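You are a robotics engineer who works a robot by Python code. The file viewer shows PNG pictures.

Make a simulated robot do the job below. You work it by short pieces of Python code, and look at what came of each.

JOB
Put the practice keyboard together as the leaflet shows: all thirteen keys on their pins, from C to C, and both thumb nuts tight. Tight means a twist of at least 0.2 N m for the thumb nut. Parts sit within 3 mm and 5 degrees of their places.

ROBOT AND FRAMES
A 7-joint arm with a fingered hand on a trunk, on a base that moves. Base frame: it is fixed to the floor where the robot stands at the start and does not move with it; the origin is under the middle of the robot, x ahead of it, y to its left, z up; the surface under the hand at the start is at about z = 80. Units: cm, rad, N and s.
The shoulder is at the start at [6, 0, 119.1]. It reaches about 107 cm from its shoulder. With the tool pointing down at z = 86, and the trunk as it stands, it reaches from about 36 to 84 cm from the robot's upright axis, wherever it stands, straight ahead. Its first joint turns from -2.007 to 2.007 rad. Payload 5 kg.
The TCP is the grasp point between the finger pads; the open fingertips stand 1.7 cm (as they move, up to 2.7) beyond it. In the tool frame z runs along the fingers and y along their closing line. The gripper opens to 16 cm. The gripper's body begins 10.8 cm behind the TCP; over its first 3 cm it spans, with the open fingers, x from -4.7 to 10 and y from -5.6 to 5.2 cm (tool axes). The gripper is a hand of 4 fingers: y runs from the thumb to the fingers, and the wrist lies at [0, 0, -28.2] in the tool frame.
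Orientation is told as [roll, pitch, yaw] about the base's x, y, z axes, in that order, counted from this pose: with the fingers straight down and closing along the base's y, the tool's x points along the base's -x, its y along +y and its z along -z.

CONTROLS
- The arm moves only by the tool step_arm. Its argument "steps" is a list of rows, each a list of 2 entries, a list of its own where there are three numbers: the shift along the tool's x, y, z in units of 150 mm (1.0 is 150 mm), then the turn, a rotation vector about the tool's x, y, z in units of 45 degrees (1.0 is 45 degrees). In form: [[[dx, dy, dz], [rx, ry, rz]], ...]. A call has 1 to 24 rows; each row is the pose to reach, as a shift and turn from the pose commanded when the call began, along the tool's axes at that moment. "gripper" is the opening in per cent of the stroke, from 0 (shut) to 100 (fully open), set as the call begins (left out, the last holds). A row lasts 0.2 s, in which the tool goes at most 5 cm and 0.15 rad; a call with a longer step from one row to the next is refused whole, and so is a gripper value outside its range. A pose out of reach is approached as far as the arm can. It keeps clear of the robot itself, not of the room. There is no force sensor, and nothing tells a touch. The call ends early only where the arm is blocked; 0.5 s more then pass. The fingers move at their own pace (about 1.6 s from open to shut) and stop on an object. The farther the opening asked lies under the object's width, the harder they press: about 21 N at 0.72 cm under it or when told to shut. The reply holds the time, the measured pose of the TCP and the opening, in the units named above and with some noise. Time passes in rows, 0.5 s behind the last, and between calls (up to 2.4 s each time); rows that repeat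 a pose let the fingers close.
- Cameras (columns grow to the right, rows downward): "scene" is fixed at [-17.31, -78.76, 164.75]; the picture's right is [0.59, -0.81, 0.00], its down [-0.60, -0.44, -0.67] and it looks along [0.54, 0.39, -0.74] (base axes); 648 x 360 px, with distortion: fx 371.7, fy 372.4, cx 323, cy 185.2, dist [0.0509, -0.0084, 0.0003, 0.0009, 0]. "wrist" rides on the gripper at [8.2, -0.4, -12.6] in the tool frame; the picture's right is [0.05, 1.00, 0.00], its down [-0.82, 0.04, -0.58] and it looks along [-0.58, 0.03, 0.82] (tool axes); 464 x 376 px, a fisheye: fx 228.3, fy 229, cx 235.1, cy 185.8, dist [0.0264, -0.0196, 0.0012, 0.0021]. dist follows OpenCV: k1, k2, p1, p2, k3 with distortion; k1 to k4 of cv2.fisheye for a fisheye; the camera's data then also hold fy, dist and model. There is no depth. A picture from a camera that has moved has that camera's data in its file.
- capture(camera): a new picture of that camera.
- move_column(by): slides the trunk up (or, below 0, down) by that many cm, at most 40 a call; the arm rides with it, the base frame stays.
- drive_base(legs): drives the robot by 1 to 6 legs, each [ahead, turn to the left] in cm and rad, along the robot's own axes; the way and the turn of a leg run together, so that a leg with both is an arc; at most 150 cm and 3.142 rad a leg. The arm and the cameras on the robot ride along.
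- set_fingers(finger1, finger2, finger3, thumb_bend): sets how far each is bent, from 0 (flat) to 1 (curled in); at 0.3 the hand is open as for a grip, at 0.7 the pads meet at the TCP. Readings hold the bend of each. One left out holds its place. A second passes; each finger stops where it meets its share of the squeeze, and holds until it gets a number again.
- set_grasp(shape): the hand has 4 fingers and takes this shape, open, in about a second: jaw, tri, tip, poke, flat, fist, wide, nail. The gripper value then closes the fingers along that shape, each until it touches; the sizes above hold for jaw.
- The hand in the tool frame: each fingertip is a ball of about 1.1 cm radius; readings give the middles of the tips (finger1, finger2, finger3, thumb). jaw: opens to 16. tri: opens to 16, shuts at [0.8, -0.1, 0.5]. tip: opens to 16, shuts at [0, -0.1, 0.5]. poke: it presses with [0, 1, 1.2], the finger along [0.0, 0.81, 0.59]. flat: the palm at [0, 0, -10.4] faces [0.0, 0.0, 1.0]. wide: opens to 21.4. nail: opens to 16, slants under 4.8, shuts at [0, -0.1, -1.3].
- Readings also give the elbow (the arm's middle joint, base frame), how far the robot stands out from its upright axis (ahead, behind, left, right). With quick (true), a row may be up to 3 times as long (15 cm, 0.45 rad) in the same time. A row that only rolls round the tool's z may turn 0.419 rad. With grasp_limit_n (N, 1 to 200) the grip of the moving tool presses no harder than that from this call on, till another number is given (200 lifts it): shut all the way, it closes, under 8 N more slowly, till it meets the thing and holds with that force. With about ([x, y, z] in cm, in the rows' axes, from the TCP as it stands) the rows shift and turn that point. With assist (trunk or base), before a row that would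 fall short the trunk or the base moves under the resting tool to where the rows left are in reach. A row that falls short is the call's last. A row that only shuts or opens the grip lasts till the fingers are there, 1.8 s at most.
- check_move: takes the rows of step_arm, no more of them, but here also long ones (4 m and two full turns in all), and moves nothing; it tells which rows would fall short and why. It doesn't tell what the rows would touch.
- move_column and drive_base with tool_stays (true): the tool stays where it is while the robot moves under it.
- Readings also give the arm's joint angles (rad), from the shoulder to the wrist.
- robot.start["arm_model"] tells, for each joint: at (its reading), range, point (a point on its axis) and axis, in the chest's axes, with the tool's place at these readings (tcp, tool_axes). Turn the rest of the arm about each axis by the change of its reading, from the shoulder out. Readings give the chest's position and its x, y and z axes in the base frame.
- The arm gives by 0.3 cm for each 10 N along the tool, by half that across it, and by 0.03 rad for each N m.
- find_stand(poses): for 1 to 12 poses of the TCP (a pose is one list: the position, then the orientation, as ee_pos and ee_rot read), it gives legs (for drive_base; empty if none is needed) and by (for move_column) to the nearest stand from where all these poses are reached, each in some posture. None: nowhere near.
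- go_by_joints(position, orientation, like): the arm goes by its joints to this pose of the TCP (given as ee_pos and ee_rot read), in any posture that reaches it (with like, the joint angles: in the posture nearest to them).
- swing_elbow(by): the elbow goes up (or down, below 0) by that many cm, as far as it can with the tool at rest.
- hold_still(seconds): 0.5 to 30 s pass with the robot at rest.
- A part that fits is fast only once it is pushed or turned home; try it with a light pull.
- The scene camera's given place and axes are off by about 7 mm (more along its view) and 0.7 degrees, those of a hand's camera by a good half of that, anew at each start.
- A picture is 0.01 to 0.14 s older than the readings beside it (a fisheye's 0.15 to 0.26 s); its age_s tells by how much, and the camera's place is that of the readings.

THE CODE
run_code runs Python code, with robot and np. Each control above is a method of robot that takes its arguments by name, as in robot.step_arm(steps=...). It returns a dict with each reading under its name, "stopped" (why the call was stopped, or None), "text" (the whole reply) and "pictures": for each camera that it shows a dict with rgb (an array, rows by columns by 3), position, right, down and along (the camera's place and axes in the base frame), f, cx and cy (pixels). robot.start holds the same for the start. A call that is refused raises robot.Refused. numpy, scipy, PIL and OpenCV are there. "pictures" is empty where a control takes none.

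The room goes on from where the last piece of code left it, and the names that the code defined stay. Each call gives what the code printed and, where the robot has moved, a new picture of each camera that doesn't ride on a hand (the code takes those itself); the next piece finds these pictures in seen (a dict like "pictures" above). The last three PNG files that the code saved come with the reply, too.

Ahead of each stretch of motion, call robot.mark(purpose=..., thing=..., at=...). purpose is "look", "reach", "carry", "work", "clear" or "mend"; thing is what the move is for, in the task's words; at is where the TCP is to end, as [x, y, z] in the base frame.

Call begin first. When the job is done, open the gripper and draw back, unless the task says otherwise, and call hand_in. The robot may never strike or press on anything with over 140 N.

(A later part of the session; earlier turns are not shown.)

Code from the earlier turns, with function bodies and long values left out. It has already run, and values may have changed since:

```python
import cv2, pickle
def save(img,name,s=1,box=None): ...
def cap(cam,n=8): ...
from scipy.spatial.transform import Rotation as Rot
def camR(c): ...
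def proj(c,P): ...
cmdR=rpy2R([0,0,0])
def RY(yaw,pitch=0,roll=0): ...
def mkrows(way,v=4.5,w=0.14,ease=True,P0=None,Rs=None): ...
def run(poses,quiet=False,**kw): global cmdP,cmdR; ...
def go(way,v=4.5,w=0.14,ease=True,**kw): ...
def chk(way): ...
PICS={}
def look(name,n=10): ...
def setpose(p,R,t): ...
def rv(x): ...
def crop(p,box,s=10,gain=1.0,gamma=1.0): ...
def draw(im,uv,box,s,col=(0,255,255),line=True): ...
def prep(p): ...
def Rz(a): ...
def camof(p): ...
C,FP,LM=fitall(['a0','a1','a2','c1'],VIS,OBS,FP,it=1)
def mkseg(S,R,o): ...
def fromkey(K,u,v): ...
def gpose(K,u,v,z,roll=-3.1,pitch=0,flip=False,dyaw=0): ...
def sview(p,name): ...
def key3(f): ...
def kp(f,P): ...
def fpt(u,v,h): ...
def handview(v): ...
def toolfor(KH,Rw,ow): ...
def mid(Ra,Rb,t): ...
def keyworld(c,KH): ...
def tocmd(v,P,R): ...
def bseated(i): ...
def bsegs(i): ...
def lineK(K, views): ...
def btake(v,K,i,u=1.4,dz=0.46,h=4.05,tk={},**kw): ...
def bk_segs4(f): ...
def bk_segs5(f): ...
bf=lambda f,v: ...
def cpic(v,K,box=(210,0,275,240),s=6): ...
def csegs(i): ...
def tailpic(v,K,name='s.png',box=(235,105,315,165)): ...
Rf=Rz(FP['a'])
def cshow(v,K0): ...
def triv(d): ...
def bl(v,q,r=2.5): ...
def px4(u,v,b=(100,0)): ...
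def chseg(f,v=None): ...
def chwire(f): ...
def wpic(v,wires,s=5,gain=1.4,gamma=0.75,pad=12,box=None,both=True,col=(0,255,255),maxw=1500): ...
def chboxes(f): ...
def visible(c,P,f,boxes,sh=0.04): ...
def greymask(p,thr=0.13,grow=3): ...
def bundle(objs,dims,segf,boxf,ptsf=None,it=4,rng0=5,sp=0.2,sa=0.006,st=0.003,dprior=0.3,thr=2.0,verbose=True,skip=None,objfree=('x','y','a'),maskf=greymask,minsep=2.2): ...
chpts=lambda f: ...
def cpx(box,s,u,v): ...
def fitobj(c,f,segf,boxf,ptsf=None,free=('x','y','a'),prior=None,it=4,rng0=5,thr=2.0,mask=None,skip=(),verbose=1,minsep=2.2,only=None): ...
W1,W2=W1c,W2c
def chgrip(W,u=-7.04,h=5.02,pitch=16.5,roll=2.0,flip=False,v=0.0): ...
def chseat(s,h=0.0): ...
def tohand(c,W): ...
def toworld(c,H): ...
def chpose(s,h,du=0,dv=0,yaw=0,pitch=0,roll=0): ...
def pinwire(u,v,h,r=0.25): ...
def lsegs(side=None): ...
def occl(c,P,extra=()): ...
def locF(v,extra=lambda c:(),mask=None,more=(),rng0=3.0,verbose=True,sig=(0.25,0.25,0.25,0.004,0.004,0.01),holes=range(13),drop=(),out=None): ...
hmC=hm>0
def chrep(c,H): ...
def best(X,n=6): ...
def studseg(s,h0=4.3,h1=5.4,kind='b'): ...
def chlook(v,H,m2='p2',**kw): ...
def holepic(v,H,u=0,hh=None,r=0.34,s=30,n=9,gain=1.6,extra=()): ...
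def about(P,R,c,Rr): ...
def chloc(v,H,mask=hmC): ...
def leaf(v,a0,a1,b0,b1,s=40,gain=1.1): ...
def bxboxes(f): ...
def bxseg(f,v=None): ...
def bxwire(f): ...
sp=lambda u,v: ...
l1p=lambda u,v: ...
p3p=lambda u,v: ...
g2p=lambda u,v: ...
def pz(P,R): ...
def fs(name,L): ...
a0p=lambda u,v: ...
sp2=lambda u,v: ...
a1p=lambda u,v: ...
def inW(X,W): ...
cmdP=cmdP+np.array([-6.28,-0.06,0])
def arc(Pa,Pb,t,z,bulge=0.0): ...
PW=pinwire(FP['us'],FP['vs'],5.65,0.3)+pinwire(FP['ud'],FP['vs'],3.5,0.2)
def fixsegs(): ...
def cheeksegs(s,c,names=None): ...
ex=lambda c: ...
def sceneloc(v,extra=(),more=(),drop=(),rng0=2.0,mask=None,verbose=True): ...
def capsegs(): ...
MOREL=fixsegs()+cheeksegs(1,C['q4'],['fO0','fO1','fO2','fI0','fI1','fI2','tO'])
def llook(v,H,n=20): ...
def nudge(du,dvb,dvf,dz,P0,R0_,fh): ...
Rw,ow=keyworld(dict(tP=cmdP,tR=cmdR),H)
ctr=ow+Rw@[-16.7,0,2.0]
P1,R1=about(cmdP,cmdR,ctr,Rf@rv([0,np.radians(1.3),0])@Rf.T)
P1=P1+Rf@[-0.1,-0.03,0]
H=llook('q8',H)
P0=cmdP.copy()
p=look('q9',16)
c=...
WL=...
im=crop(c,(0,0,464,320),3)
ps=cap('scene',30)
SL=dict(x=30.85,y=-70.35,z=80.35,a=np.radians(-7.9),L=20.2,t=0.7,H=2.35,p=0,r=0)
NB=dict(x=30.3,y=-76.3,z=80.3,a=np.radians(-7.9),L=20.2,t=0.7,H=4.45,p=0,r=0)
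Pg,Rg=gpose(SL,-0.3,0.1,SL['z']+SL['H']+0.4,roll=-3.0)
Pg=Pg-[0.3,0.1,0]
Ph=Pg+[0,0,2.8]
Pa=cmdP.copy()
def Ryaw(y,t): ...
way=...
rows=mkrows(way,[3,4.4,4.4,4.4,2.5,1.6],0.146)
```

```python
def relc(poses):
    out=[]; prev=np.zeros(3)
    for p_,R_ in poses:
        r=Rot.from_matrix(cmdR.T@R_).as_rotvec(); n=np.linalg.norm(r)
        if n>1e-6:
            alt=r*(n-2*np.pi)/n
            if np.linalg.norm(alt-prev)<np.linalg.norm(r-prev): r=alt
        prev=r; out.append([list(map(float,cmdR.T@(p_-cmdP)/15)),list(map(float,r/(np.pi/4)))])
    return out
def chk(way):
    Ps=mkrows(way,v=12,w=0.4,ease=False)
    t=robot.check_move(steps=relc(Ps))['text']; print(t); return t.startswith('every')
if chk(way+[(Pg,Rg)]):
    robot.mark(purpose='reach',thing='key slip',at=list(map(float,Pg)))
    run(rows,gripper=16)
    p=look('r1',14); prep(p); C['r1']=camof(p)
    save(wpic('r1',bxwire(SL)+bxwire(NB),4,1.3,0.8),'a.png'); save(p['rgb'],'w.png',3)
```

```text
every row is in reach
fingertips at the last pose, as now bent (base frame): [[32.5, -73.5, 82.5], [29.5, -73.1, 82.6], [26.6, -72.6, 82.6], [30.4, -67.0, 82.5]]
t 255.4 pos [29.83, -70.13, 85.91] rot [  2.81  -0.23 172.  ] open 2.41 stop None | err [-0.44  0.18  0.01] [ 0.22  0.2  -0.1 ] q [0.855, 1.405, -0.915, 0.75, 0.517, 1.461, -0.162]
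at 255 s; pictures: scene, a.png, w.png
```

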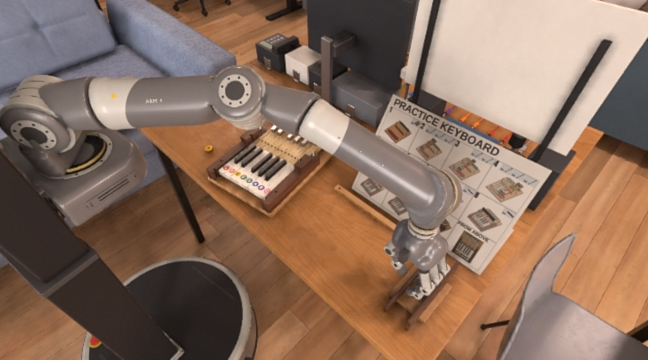

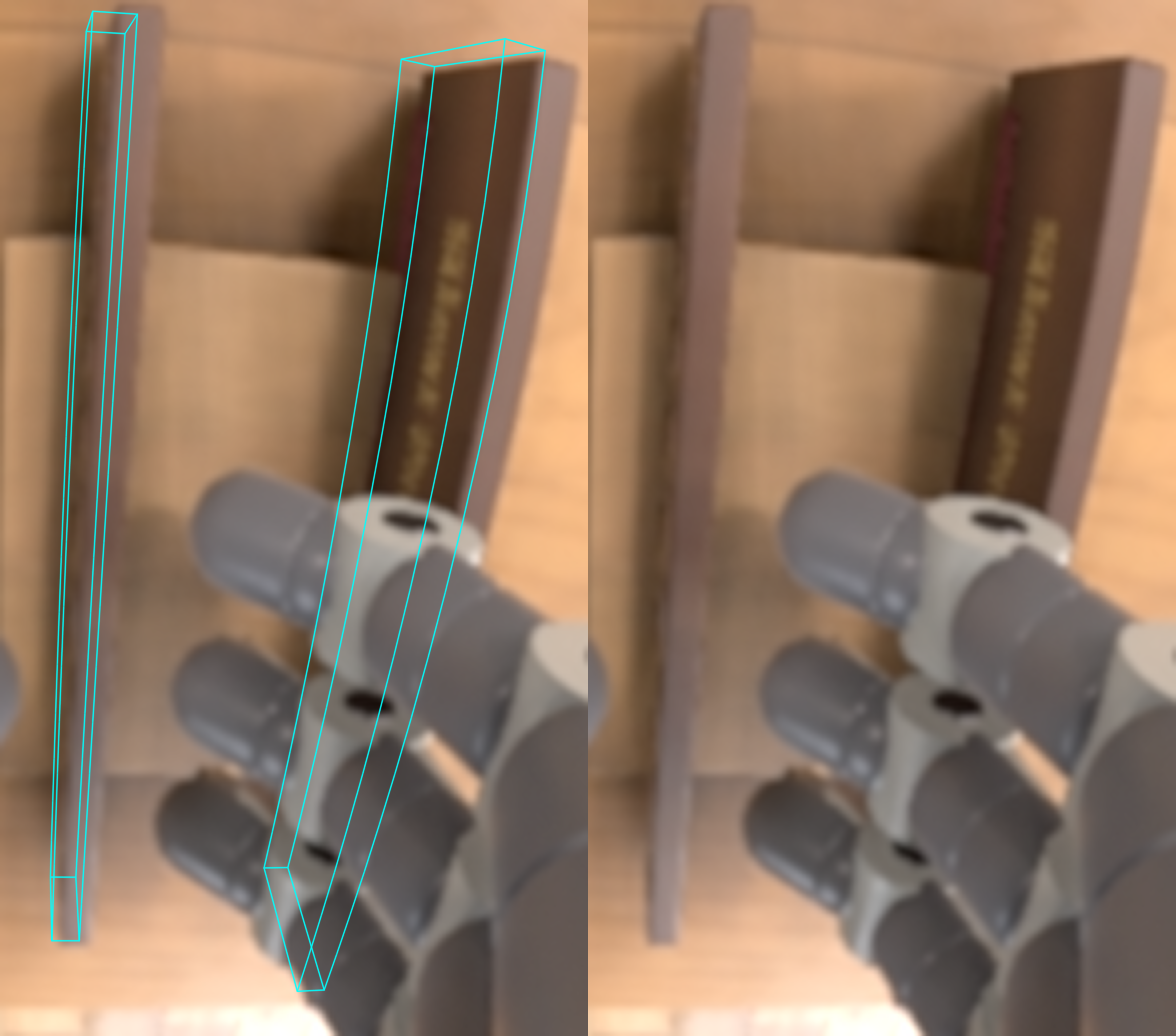

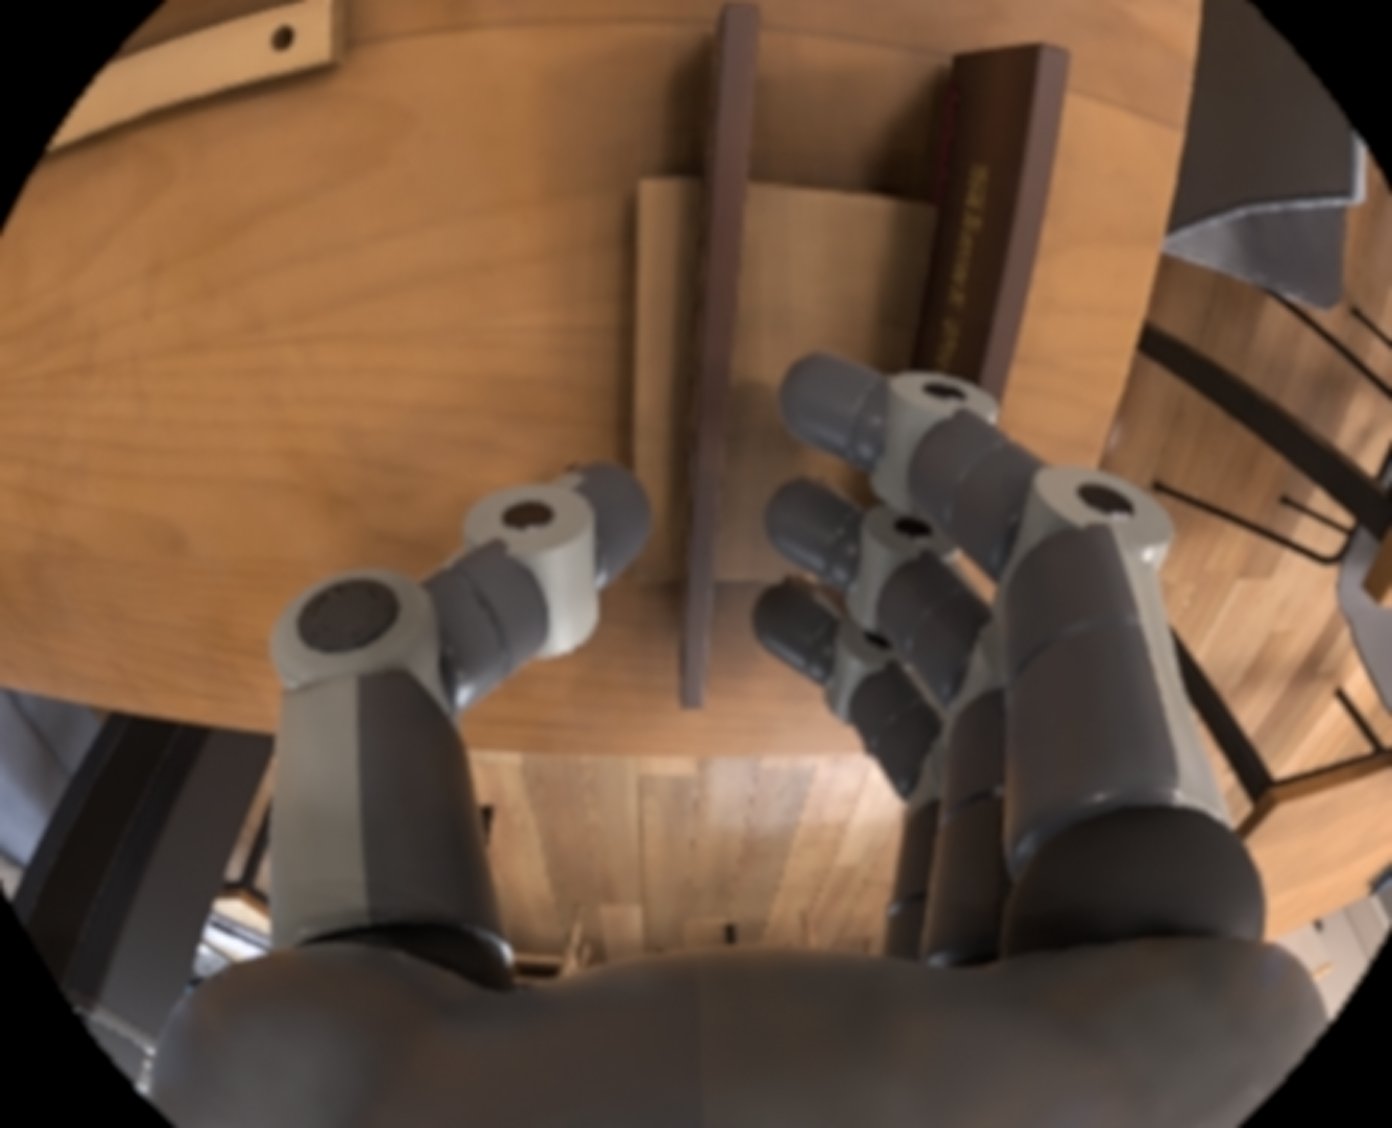

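```python
HO=dict(x=30.5,y=-73.3,z=79.74,a=np.radians(-7.85),hl=12.0,hw=9.4,hh=1.3,su=0.0,sv=2.95,sa=0.0,nu=0.1,nv=-2.98,na=0.0,L=20.2,t=0.7,sH=2.35,nH=4.45,zb=0.6,nL=20.2,nt=0.7)
def hparts(f):
    o=lambda u,v:fromkey(f,u,v)
    a=dict(x=o(f['su'],f['sv'])[0],y=o(f['su'],f['sv'])[1],z=f['z']+f['zb'],a=f['a']+f['sa'],L=f['L'],t=f['t'],H=f['sH'],p=0,r=0)
    b=dict(x=o(f['nu'],f['nv'])[0],y=o(f['nu'],f['nv'])[1],z=f['z']+f['zb'],a=f['a']+f['na'],L=f['nL'],t=f['nt'],H=f['nH'],p=0,r=0)
    h=dict(x=f['x'],y=f['y'],z=f['z'],a=f['a'],L=f['hl'],t=f['hw'],H=f['hh'],p=0,r=0); return a,b,h
def hoseg(f,v=None):
    a,b,h=hparts(f); S={'s'+k:v for k,v in bxseg(a).items()}; S.update({'n'+k:v for k,v in bxseg(b).items() if k[:2]!='bL'}); S.update({'h'+k:v for k,v in bxseg(h).items() if k[0]=='t'})
    l=f['hl']/2; S.update(mkseg([('he%d%d'%(sg,j),[sg*l,v0,f['hh']],[sg*l,v1,f['hh']],'e',N) for sg in (1,-1) for j,(v0,v1,N) in enumerate(((-2,2,5),(3.7,4.4,2),(-4.4,-3.7,2)))],*key3(h))); return S
def hoboxes(f): return [((-f['hl']/2,-f['hw']/2,0),(f['hl']/2,f['hw']/2,f['hh'])),((f['su']-f['L']/2,f['sv']-f['t']/2,f['zb']),(f['su']+f['L']/2,f['sv']+f['t']/2,f['zb']+f['sH'])),((f['nu']-f['nL']/2,f['nv']-f['nt']/2,f['zb']),(f['nu']+f['nL']/2,f['nv']+f['nt']/2,f['zb']+f['nH']))]
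def howire(f): return sum([bxwire(a) for a in hparts(f)],[])
c0=camof(PICS['r1']); C['r1']=setpose(c0,camR(c0),c0['position']+np.array([-0.05,0.38,0])); C['r1']['tP']=c0['tP']+[-0.05,0.38,0]
mk=lambda c:(hmC|greymask(c)&hmC) if c['rgb'].shape[0]==376 else np.zeros(c['rgb'].shape[:2],bool)
(HOb,),cams=bundle([(HO,['r1','g1','g2','l1','S16'])],['hl','hw','hh','su','sv','sa','nu','nv','na','L','t','sH','nH','zb','nL','nt'],hoseg,hoboxes,None,verbose=2,it=4,rng0=4,dprior=dict(sa=0.005,na=0.005,t=0.1,nt=0.1),maskf=mk,sp=0.25)
for v in cams: C[v+'b']=cams[v]
save(wpic('r1b',howire(HOb),4,1.3,0.8),'a.png'); save(wpic('S16b',howire(HOb),10,1.2,0.85,both=False),'s.png'); save(wpic('g1b',howire(HOb),5,1.2,0.85),'b.png')
```

```text
r1 76 rms 0.40 [] d [ 0.03 -0.14 -0.02] [ 0.03 -0.01  0.15] stL1 0.4(5) stL2 -0.1(5) stL3 -0.0(1) sbL3 0.6(1) svLP 0.4(1) stR0 -0.0(4) stR1 1.4(2) stR2 0.2(4) stR3 -0.3(5) seM -0.1(3) ntL2 -0.0(2) ntL3 0.0(5) nvLP -0.2(4) ntR2 0.0(3) ntR3 -0.0(5) neP -0.3(3) htL1 -0.0(3) htL2 -0.2(5) htL3 -0.0(5) he10 -0.1(5) he11 -0.4(2) he-10 0.1(1) he-11 0.7(2)
g1 65 rms 0.29 [] d [-0.04  0.12 -0.06] [-0.05  0.01 -0.09] stL0 -0.1(4) sbL0 0.1(3) stL1 -0.1(5) stL2 -0.2(5) sbL3 0.2(4) svLM -0.3(2) stR0 0.4(5) stR1 0.0(5) stR2 0.1(2) seM -0.1(3) htL0 -0.2(5) htL1 0.1(5) htL2 0.1(5) htL3 -0.0(5) he11 -0.0(2) he-10 0.0(3) he-11 0.0(2)
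g2 53 rms 0.36 [] d [ 0.07 -0.02  0.02] [-0.05  0.   -0.07] stL0 -0.2(4) sbL0 -0.1(3) stL1 -0.0(5) stL2 -0.1(3) svLM -0.4(2) stR0 0.3(4) stR1 -0.0(5) stR2 -0.0(1) htL0 -0.2(5) htL1 0.3(5) htL2 0.3(5) htL3 -0.1(5) he11 0.1(2) he-10 0.2(2) he-11 -0.3(2)
l1 16 rms 0.36 [] d [-0.2   0.03  0.03] [ 0.    0.02 -0.15] stL0 0.6(3) sbL0 -0.0(4) stR0 -0.2(4) ne0M -0.2(3) he-10 0.5(2)
S16 111 rms 0.61 [] d [ 0.14  0.   -0.05] [ 0.   -0.03 -0.01] svLM -1.4(1) stR0 -1.6(1) stR1 -1.6(5) stR2 -1.6(4) seP 0.5(2) seM 1.0(3) se0M 0.0(3) ntL0 -0.0(4) ntL1 0.0(5) ntL2 0.1(5) ntL3 0.6(5) nvLM 0.1(2) ntR0 0.8(1) nbR0 0.2(1) ntR2 -0.3(1) ntR3 -0.2(1) nbR3 -0.2(1) neP -0.8(3) neM 0.3(3) ne0M 0.1(3) htL0 0.0(5) htL1 0.0(5) htL2 0.0(5) htL3 0.0(5) htR0 -0.1(5) htR1 -0.0(5) htR2 -0.0(5) htR3 -0.1(5) he10 -0.1(5) he11 -0.0(2) he12 0.1(2) he-10 0.1(5) he-11 -0.3(1) he-12 -0.1(2)
{'hl': (np.float64(12.0), np.float64(0.07)), 'hw': (np.float64(9.98), np.float64(0.05)), 'hh': (np.float64(1.36), np.float64(0.13)), 'su': (np.float64(0.04), np.float64(0.06)), 'sv': (np.float64(2.95), np.float64(0.02)), 'sa': (np.float64(0.0), np.float64(0.0)), 'nu': (np.float64(0.01), np.float64(0.04)), 'nv': (np.float64(-3.0), np.float64(0.03)), 'na': (np.float64(-0.0), np.float64(0.0)), 'L': (np.float64(20.29), np.float64(0.14)), 't': (np.float64(0.69), np.float64(0.01)), 'sH': (np.float64(2.54), np.float64(0.06)), 'nH': (np.float64(4.73), np.float64(0.1)), 'zb': (np.float64(0.64), np.float64(0.13)), 'nL': (np.float64(20.28), np.float64(0.1)), 'nt': (np.float64(0.7), np.float64(0.02))}
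[{'x': 30.436, 'y': -73.382, 'a': -0.142}]
at 255 s; pictures: a.png, s.png, b.png
```

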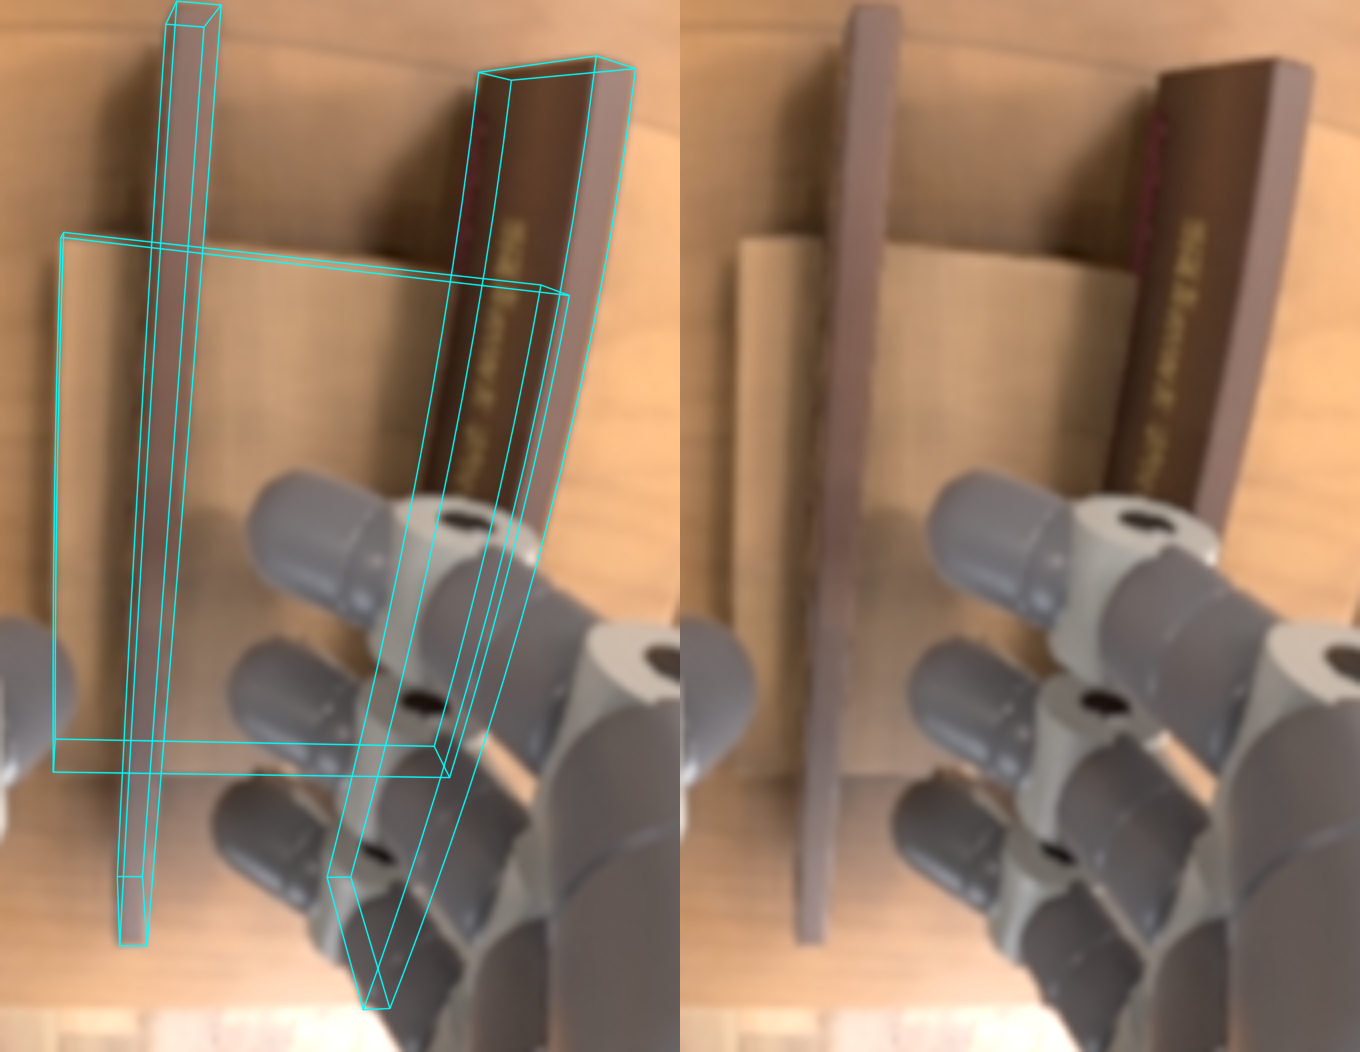

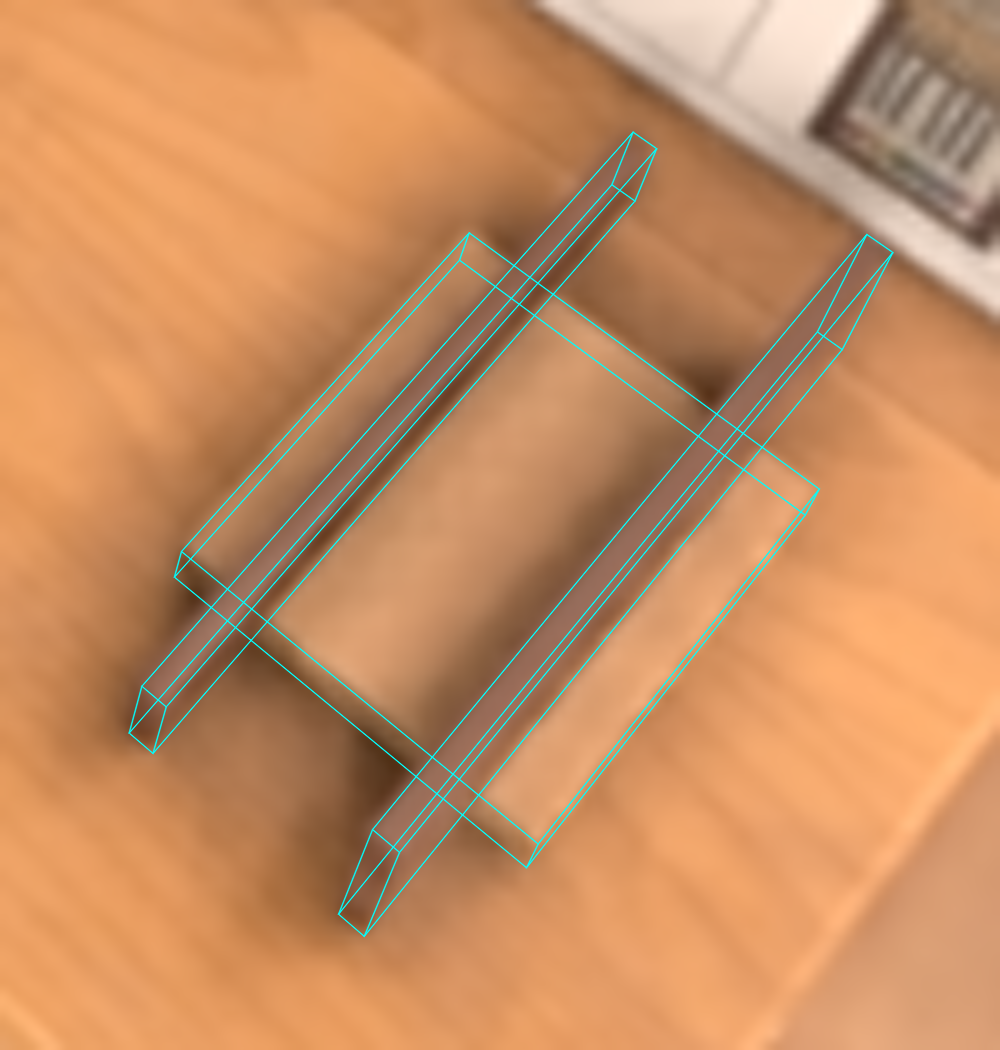

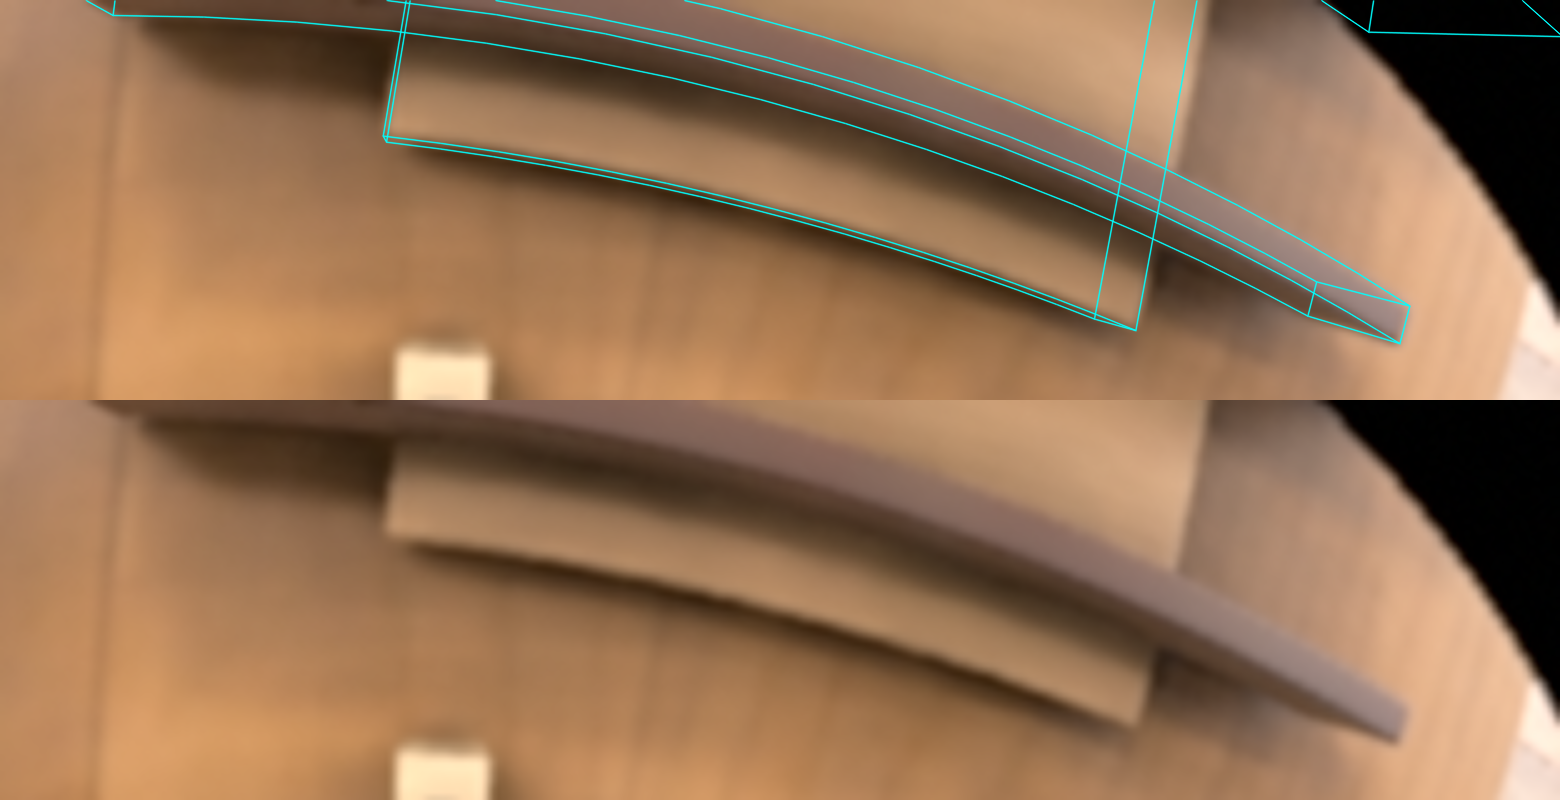

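```python
SL,NB,HOLD=hparts(HOb); SL['L']=NB['L']=20.25; SL['H']=2.5; NB['H']=4.7
PICS['r1b']=PICS['r1']
P,R=tocmd('r1b',*gpose(SL,0.0,0.12,SL['z']+SL['H']+0.33,roll=-3.0,dyaw=-0.3))
print(P-cmdP,np.degrees(Rot.from_matrix(R@cmdR.T).as_rotvec()))
go([(P+[0,0,1.7],R),(P,R)],v=[0.6,0.7],quiet=True,gripper=10); r=run([(P,R)],gripper=0); print(r['bend'],r['fingertips'])
p=look('r2',12); prep(p); C['r2']=camof(p); hv=handview('r2')
H0=tohand(dict(tP=P+C['r1b']['tP']-PICS['r1']['cP'],tR=C['r1b']['tR']@PICS['r1']['cR'].T@R),SL); print({k:round(float(np.degrees(H0[k]) if k in 'apr' else H0[k]),2) for k in 'xyzapr'})
save(wpic(hv,bxwire(H0),5),'a.png'); save(p['rgb'],'w.png',3)
```

```text
[ 1.09620315 -0.4183265  -2.60673545] [-0.25024196 -0.18946287 -0.52824589]
t 258.0 pos [31.07, -70.57, 83.29] rot [  3.27   0.23 171.6 ] open 0.3 stop None | err [-0.29  0.16 -0.  ] [-0.05  0.    0.03] q [0.878, 1.464, -0.906, 0.665, 0.529, 1.443, -0.103]
[0.7, 0.7, 0.7, 0.69] [[2.91, 1.08, 0.6], [0.02, 1.08, 0.6], [-3.01, 1.15, 0.56], [-0.01, -1.48, 0.38]]
{'x': 0.0, 'y': 0.03, 'z': -2.83, 'a': 0.3, 'p': -0.02, 'r': 3.0}
at 258 s; pictures: scene, a.png, w.png
```

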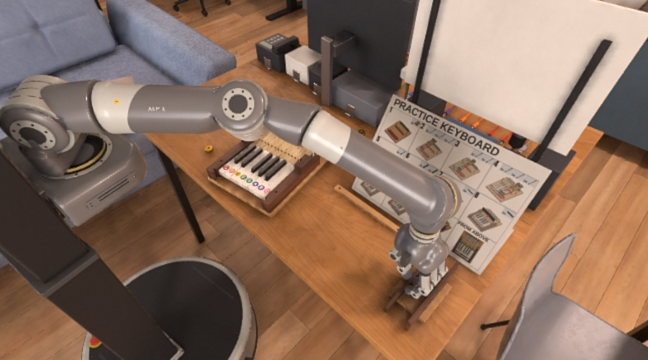

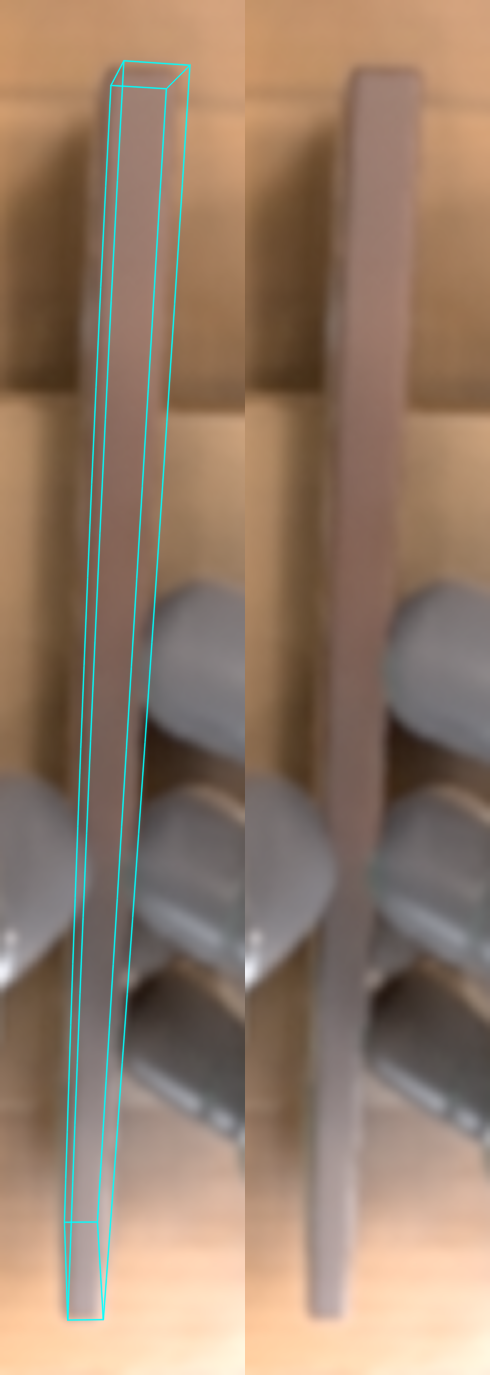

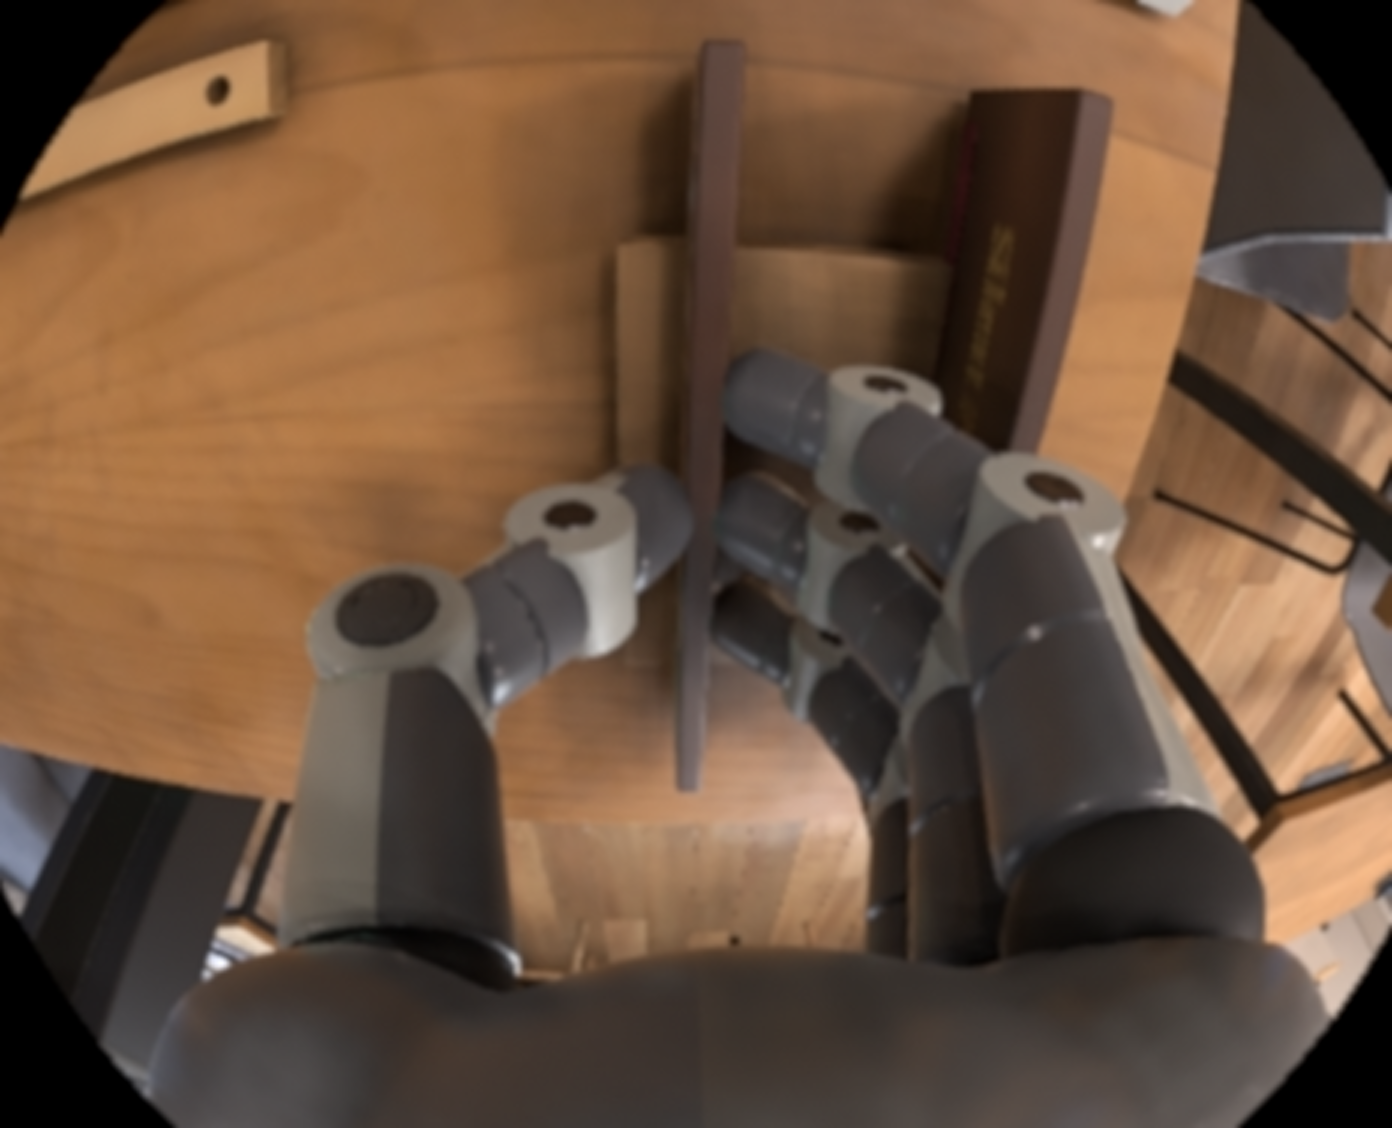

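```python
HS=dict(H0,x=-0.05,y=0.1,a=np.radians(0.5))
USL=FP['us']+(W2['f0']+W2['f1'])/2*17.64/17.72; UNB=FP['us']+(W2['s0']+W2['s1'])/2; print(USL,UNB)
def slpose(u,h,du=0,dv=0,yaw=0,pitch=0,roll=0): return Rz(FP['a']+np.pi/2+np.radians(yaw))@rv([0,np.radians(pitch),0])@rv([np.radians(roll),0,0]),fpt(u+du,dv,h)
P,R=toolfor(HS,*slpose(USL,4.6)); P=P-[0.3,0.15,0.05]; Pa=cmdP.copy()
way=[(Pa+[0,0,1.3],None),(Pa+[0,1.0,4.0],None),(Pa+[-0.3,7,7.0],mid(cmdR,R,0.08)),(np.array([29.2,-40,90.8]),mid(cmdR,R,0.62)),(P+[0.2,-4.5,1.6],mid(cmdR,R,0.98)),(P+[0,-0.5,0.8],R),(P,R)]
rows=mkrows(way,[0.8,2.4,3.6,4.2,4.2,2.8,1.0],0.135); print(len(rows),P)
if chk(way+[(P-[0,0,2.6],R)]):
    robot.mark(purpose='carry',thing='key slip',at=list(map(float,P-[0,0,2.5])))
    run(rows)
    p=look('r3',16); prep(p); C['r3']=camof(p); hv=handview('r3')
    save(wpic(hv,bxwire(HS),5),'a.png'); save(p['rgb'],'w.png',3)
    ps=cap('scene',30); sview(ps,'Sr3'); save(wpic('Sr3',bxwire(toworld(dict(tP=C['r3']['tP']+[0.35,0.1,0],tR=C['r3']['tR']),HS))+chwire(chseat(1)),9,1.3,0.8,box=(195,130,300,225)),'s.png')
```

```text
-18.072066522777416 -1.9083722990004452
20 [ 26.8968184  -16.64222883  88.90990844]
every row is in reach
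fingertips at the last pose, as now bent (base frame): [[27.9, -13.4, 85.9], [27.9, -16.4, 85.9], [27.9, -19.4, 85.8], [25.2, -16.4, 85.9]]
t 262.5 pos [26.87, -16.47, 89.07] rot [  3.04   0.29 -90.01] open 0.31 stop None | err [-0.03  0.17  0.16] [ 0.28 -0.03 -0.12] q [0.143, 0.382, -0.449, 2.541, 0.681, 0.33, -1.382]
at 263 s; pictures: scene, a.png, w.png, s.png
```

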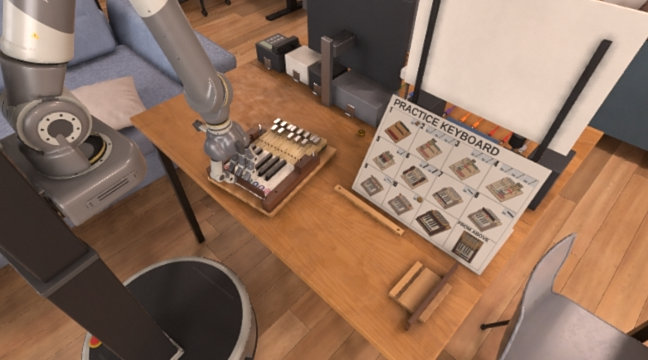

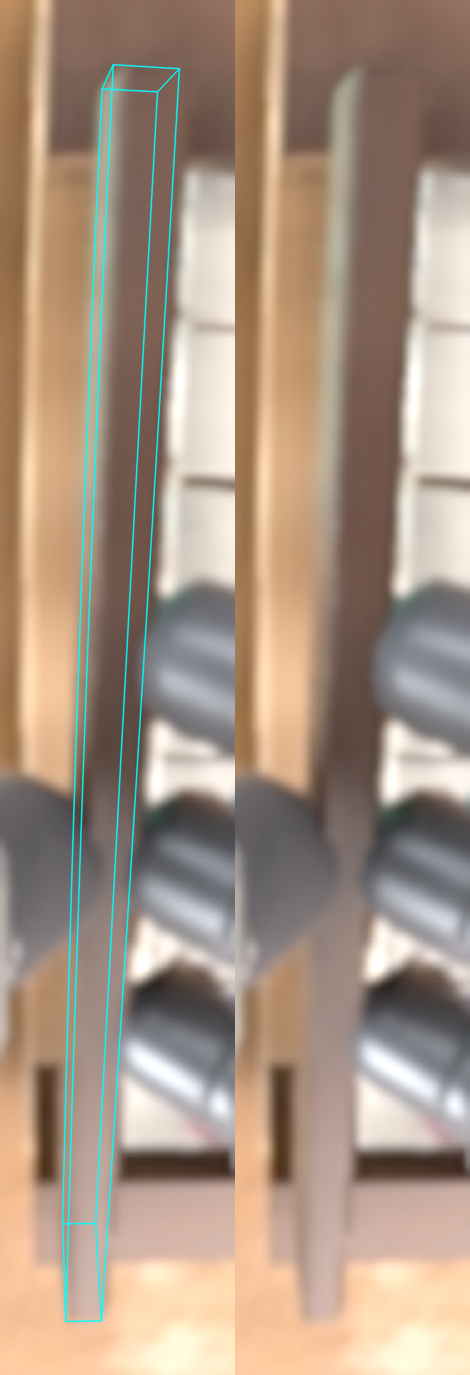

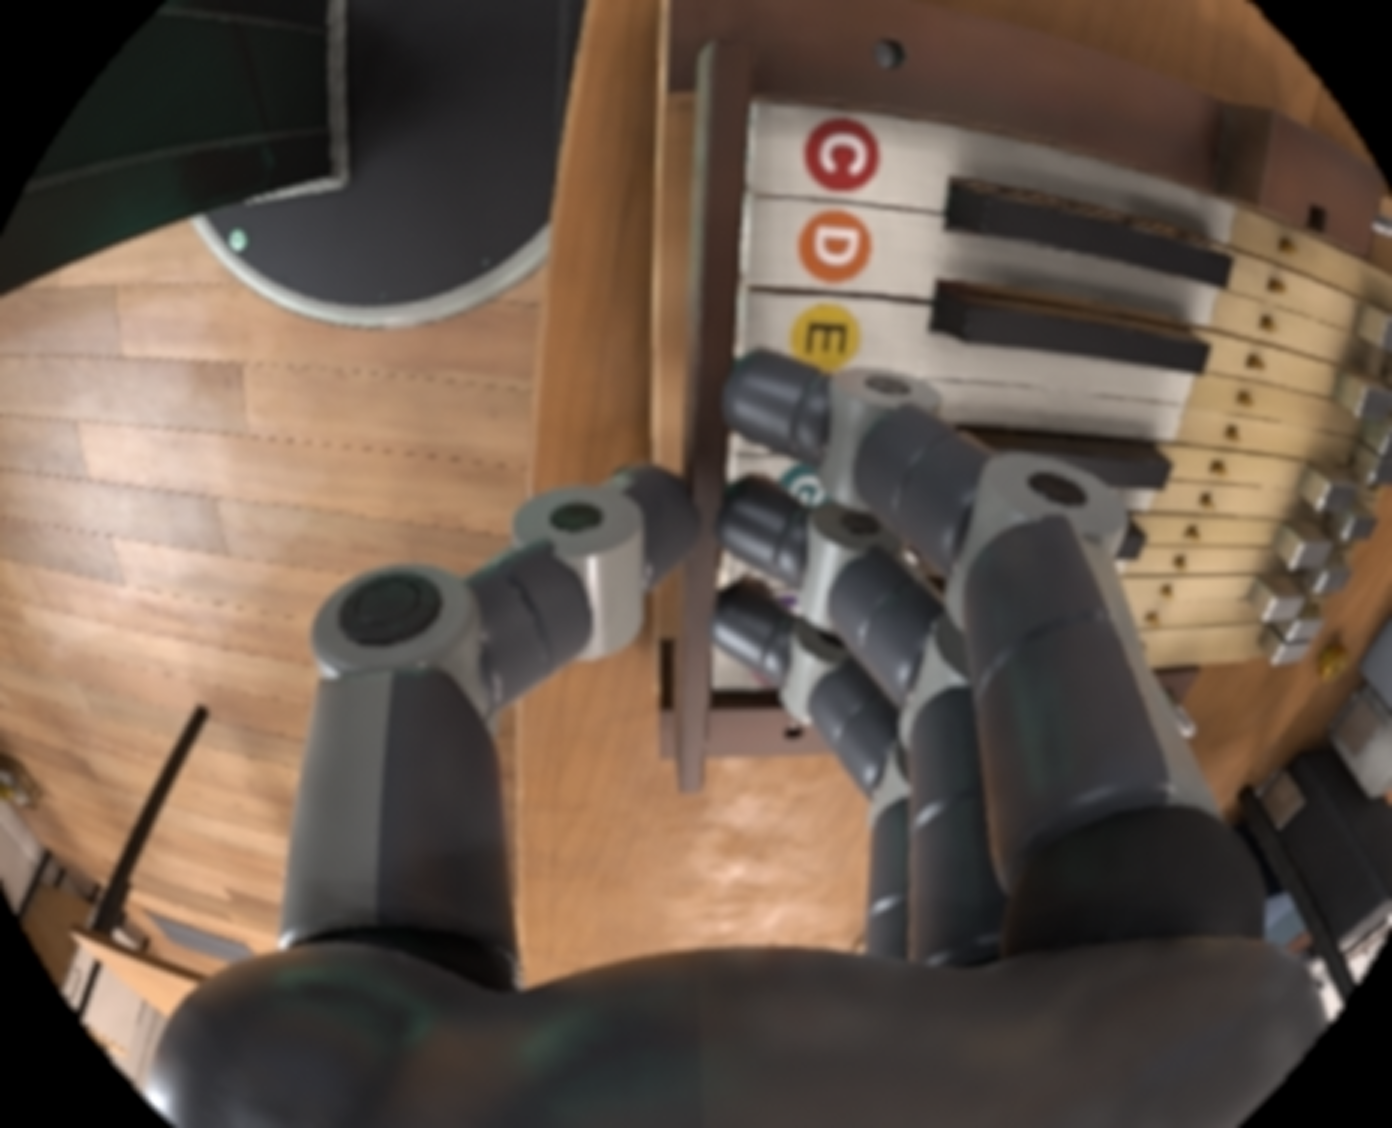

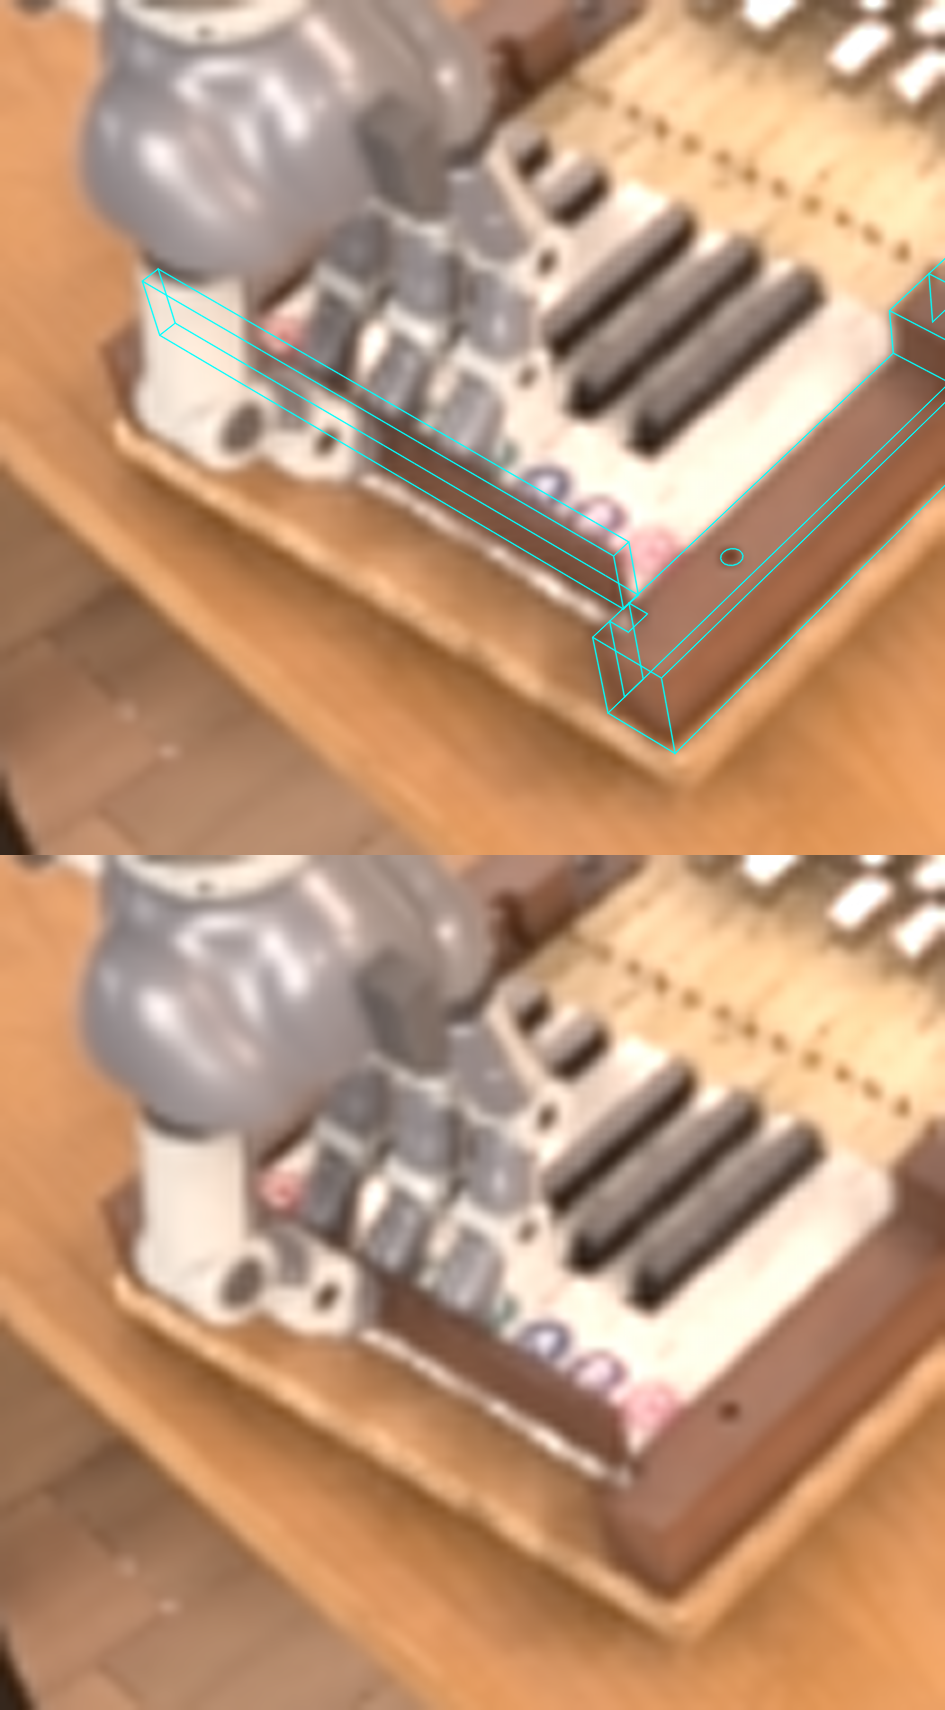

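```python
hm=np.zeros((376,464),np.uint8)
cv2.fillPoly(hm,[(np.array([[705,490],[670,455],[600,468],[505,505],[470,570],[380,555],[300,620],[272,950],[0,1128],[1392,1128],[1392,900],[1275,880],[1130,510],[1060,445],[960,440],[945,385],[880,358],[820,365],[760,340],[715,375],[705,490],[705,620],[730,660],[860,800],[860,950],[528,950],[505,720],[650,660],[655,590],[705,550]])/3).astype(np.int32)],1); hmS=hm>0
p=look('r3',40); prep(p); C['r3']=camof(p); hv=handview('r3')
Hs=fitobj(C[hv],dict(HS,r=np.radians(6),y=0.17),bxseg,bxboxes,None,free=('x','y','z','a','p','r'),prior=dict(r=0.06,z=0.1,p=0.01),verbose=2,rng0=2.0,mask=hmS,minsep=1.5)
def locA(v,extra,mask,verbose=True,rng0=4,drop=('bRb','bRm','bRf','bBr','bLb','bLm','bLf','bBl'),names=('fO0','fO1','fO2','fI0','fI1','fI2','tO','tF','fF','tI1','tI2','tB','lB','lO','lI','vFI'),holes=range(13)):
    c0=camof(PICS[v]); more=fixsegs()+cheeksegs(1,c0,names)+cheeksegs(-1,c0,names)
    return locF(v,extra=extra,mask=mask,rng0=rng0,drop=list(drop),more=more,sig=(0.5,0.4,0.2,0.002,0.002,0.01),verbose=verbose,holes=holes)
c=locA('r3',lambda c:[(toworld(c,Hs),bxboxes(Hs))],hmS,rng0=6); c=C['r3']
def slrep(c,Hs,u):
    Rw,ow=keyworld(c,Hs); out=[]
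    for nm,e in (('left',1),('right',-1)):
        b=Rf.T@(ow+Rw@[e*Hs['L']/2,0,0]-fpt(u,e*Hs['L']/2,0)); t=Rf.T@(ow+Rw@[e*Hs['L']/2,0,Hs['H']]-fpt(u,e*Hs['L']/2,0)); print(nm,'bottom',np.round(b,3),'top',np.round(t,3)); out.append(b)
    print('rpy',np.round(np.degrees(Rot.from_matrix(slpose(u,0)[0].T@Rw).as_rotvec()),2)); return out
slrep(c,Hs,USL)
def slpic(v,Hs,box=(205,0,275,275),s=5):
    box=np.array(box); c=C[v]; im=crop(c,box,s,1.5,0.75); im2=im.copy()
    for w in bxwire(toworld(c,Hs)): draw(im,proj(c,w),box,s)
    for w in chwire(chseat(1))+chwire(chseat(-1)): draw(im,proj(c,w),box,s,(255,0,0))
    return np.hstack([im,im2])
save(slpic('r3',Hs),'a.png'); save(np.vstack([slpic('r3',Hs,(212,2,268,46),14),slpic('r3',Hs,(208,222,264,270),14)]),'b.png')
```

```text
47 rms 0.50 [] tL0 -0.3(3) bL0 0.6(3) tL1 0.4(4) bL1 -0.0(1) tL2 0.2(3) bL2 -0.1(3) tL3 0.5(5) bL3 0.0(5) vLP -0.2(4) vLM -0.4(1) tR0 0.3(3) tR1 -0.3(2) tR2 -0.5(1) tR3 -0.1(5) eP -0.1(1) eM -0.0(3)
x=-0.037(0.021) y=0.169(0.016) z=-2.824(0.062) a=0.346(0.098) p=0.049(0.431) r=6.633(0.403)
 bF 0.10/0.69(11) g0 0.50/0.06(5) g1 0.31/0.11(4) g2 0.05/0.08(5) g3 -0.34/0.23(5) g4 0.27/0.09(2) g5 0.16/0.10(5) g6 0.15/0.11(5) g7 -0.04/0.10(5) g8 -0.07/0.10(4) g9 -0.20/0.03(4) g10 -0.12/0.00(1) g11 -0.08/0.01(2) hg1 0.65/0.00(1) hh1 0.63/0.02(2) hg2 0.16/0.05(2) hh2 0.28/0.13(2) hg3 - hh3 - hg4 - hh4 - hg5 - hh5 - hg6 - hh6 - hg7 - hh7 - c+1lI - c+1lO - c+1lB - c+1tB - c+1tF - c+1tO - c+1tI1 - c+1tI2 - c+1fF -0.22/0.07(4) c+1vFI 0.19/0.06(4) c+1fI0 - c+1fO0 - c+1fI1 - c+1fO1 0.03/0.00(1) c+1fI2 -0.10/0.03(2) c+1fO2 -0.11/0.11(4) c-1lI 0.21/0.16(5) c-1lB 0.09/0.00(1) c-1tB -0.19/0.21(2) c-1tF -0.01/0.09(4) c-1tO -0.05/0.05(2) c-1tI1 - c-1tI2 - c-1fF -0.37/0.01(3) c-1vFI -0.06/0.07(4) c-1fI0 0.88/0.15(4) c-1fO0 -0.20/0.00(1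) c-1fI1 1.05/0.05(3) c-1fO1 - c-1fI2 1.31/0.06(2) c-1fO2 -
pts [[-1.66, -0.38], [-1.72, -0.71], [-1.79, -0.35]]
r3 true-cmd [-0.049  0.378  0.007] [ 0.17  0.13 -0.32] true-read [ 0.013  0.222 -0.049] [-0.11  0.17 -0.2 ] sd [0.011 0.015 0.023] [0.07 0.09 0.04]
left bottom [-0.337  0.254  4.581] top [-0.173  0.248  7.076]
right bottom [-0.507  0.255  4.542] top [-0.343  0.248  7.036]
rpy [ 3.76 -0.13 -0.48]
at 263 s; pictures: a.png, b.png
```

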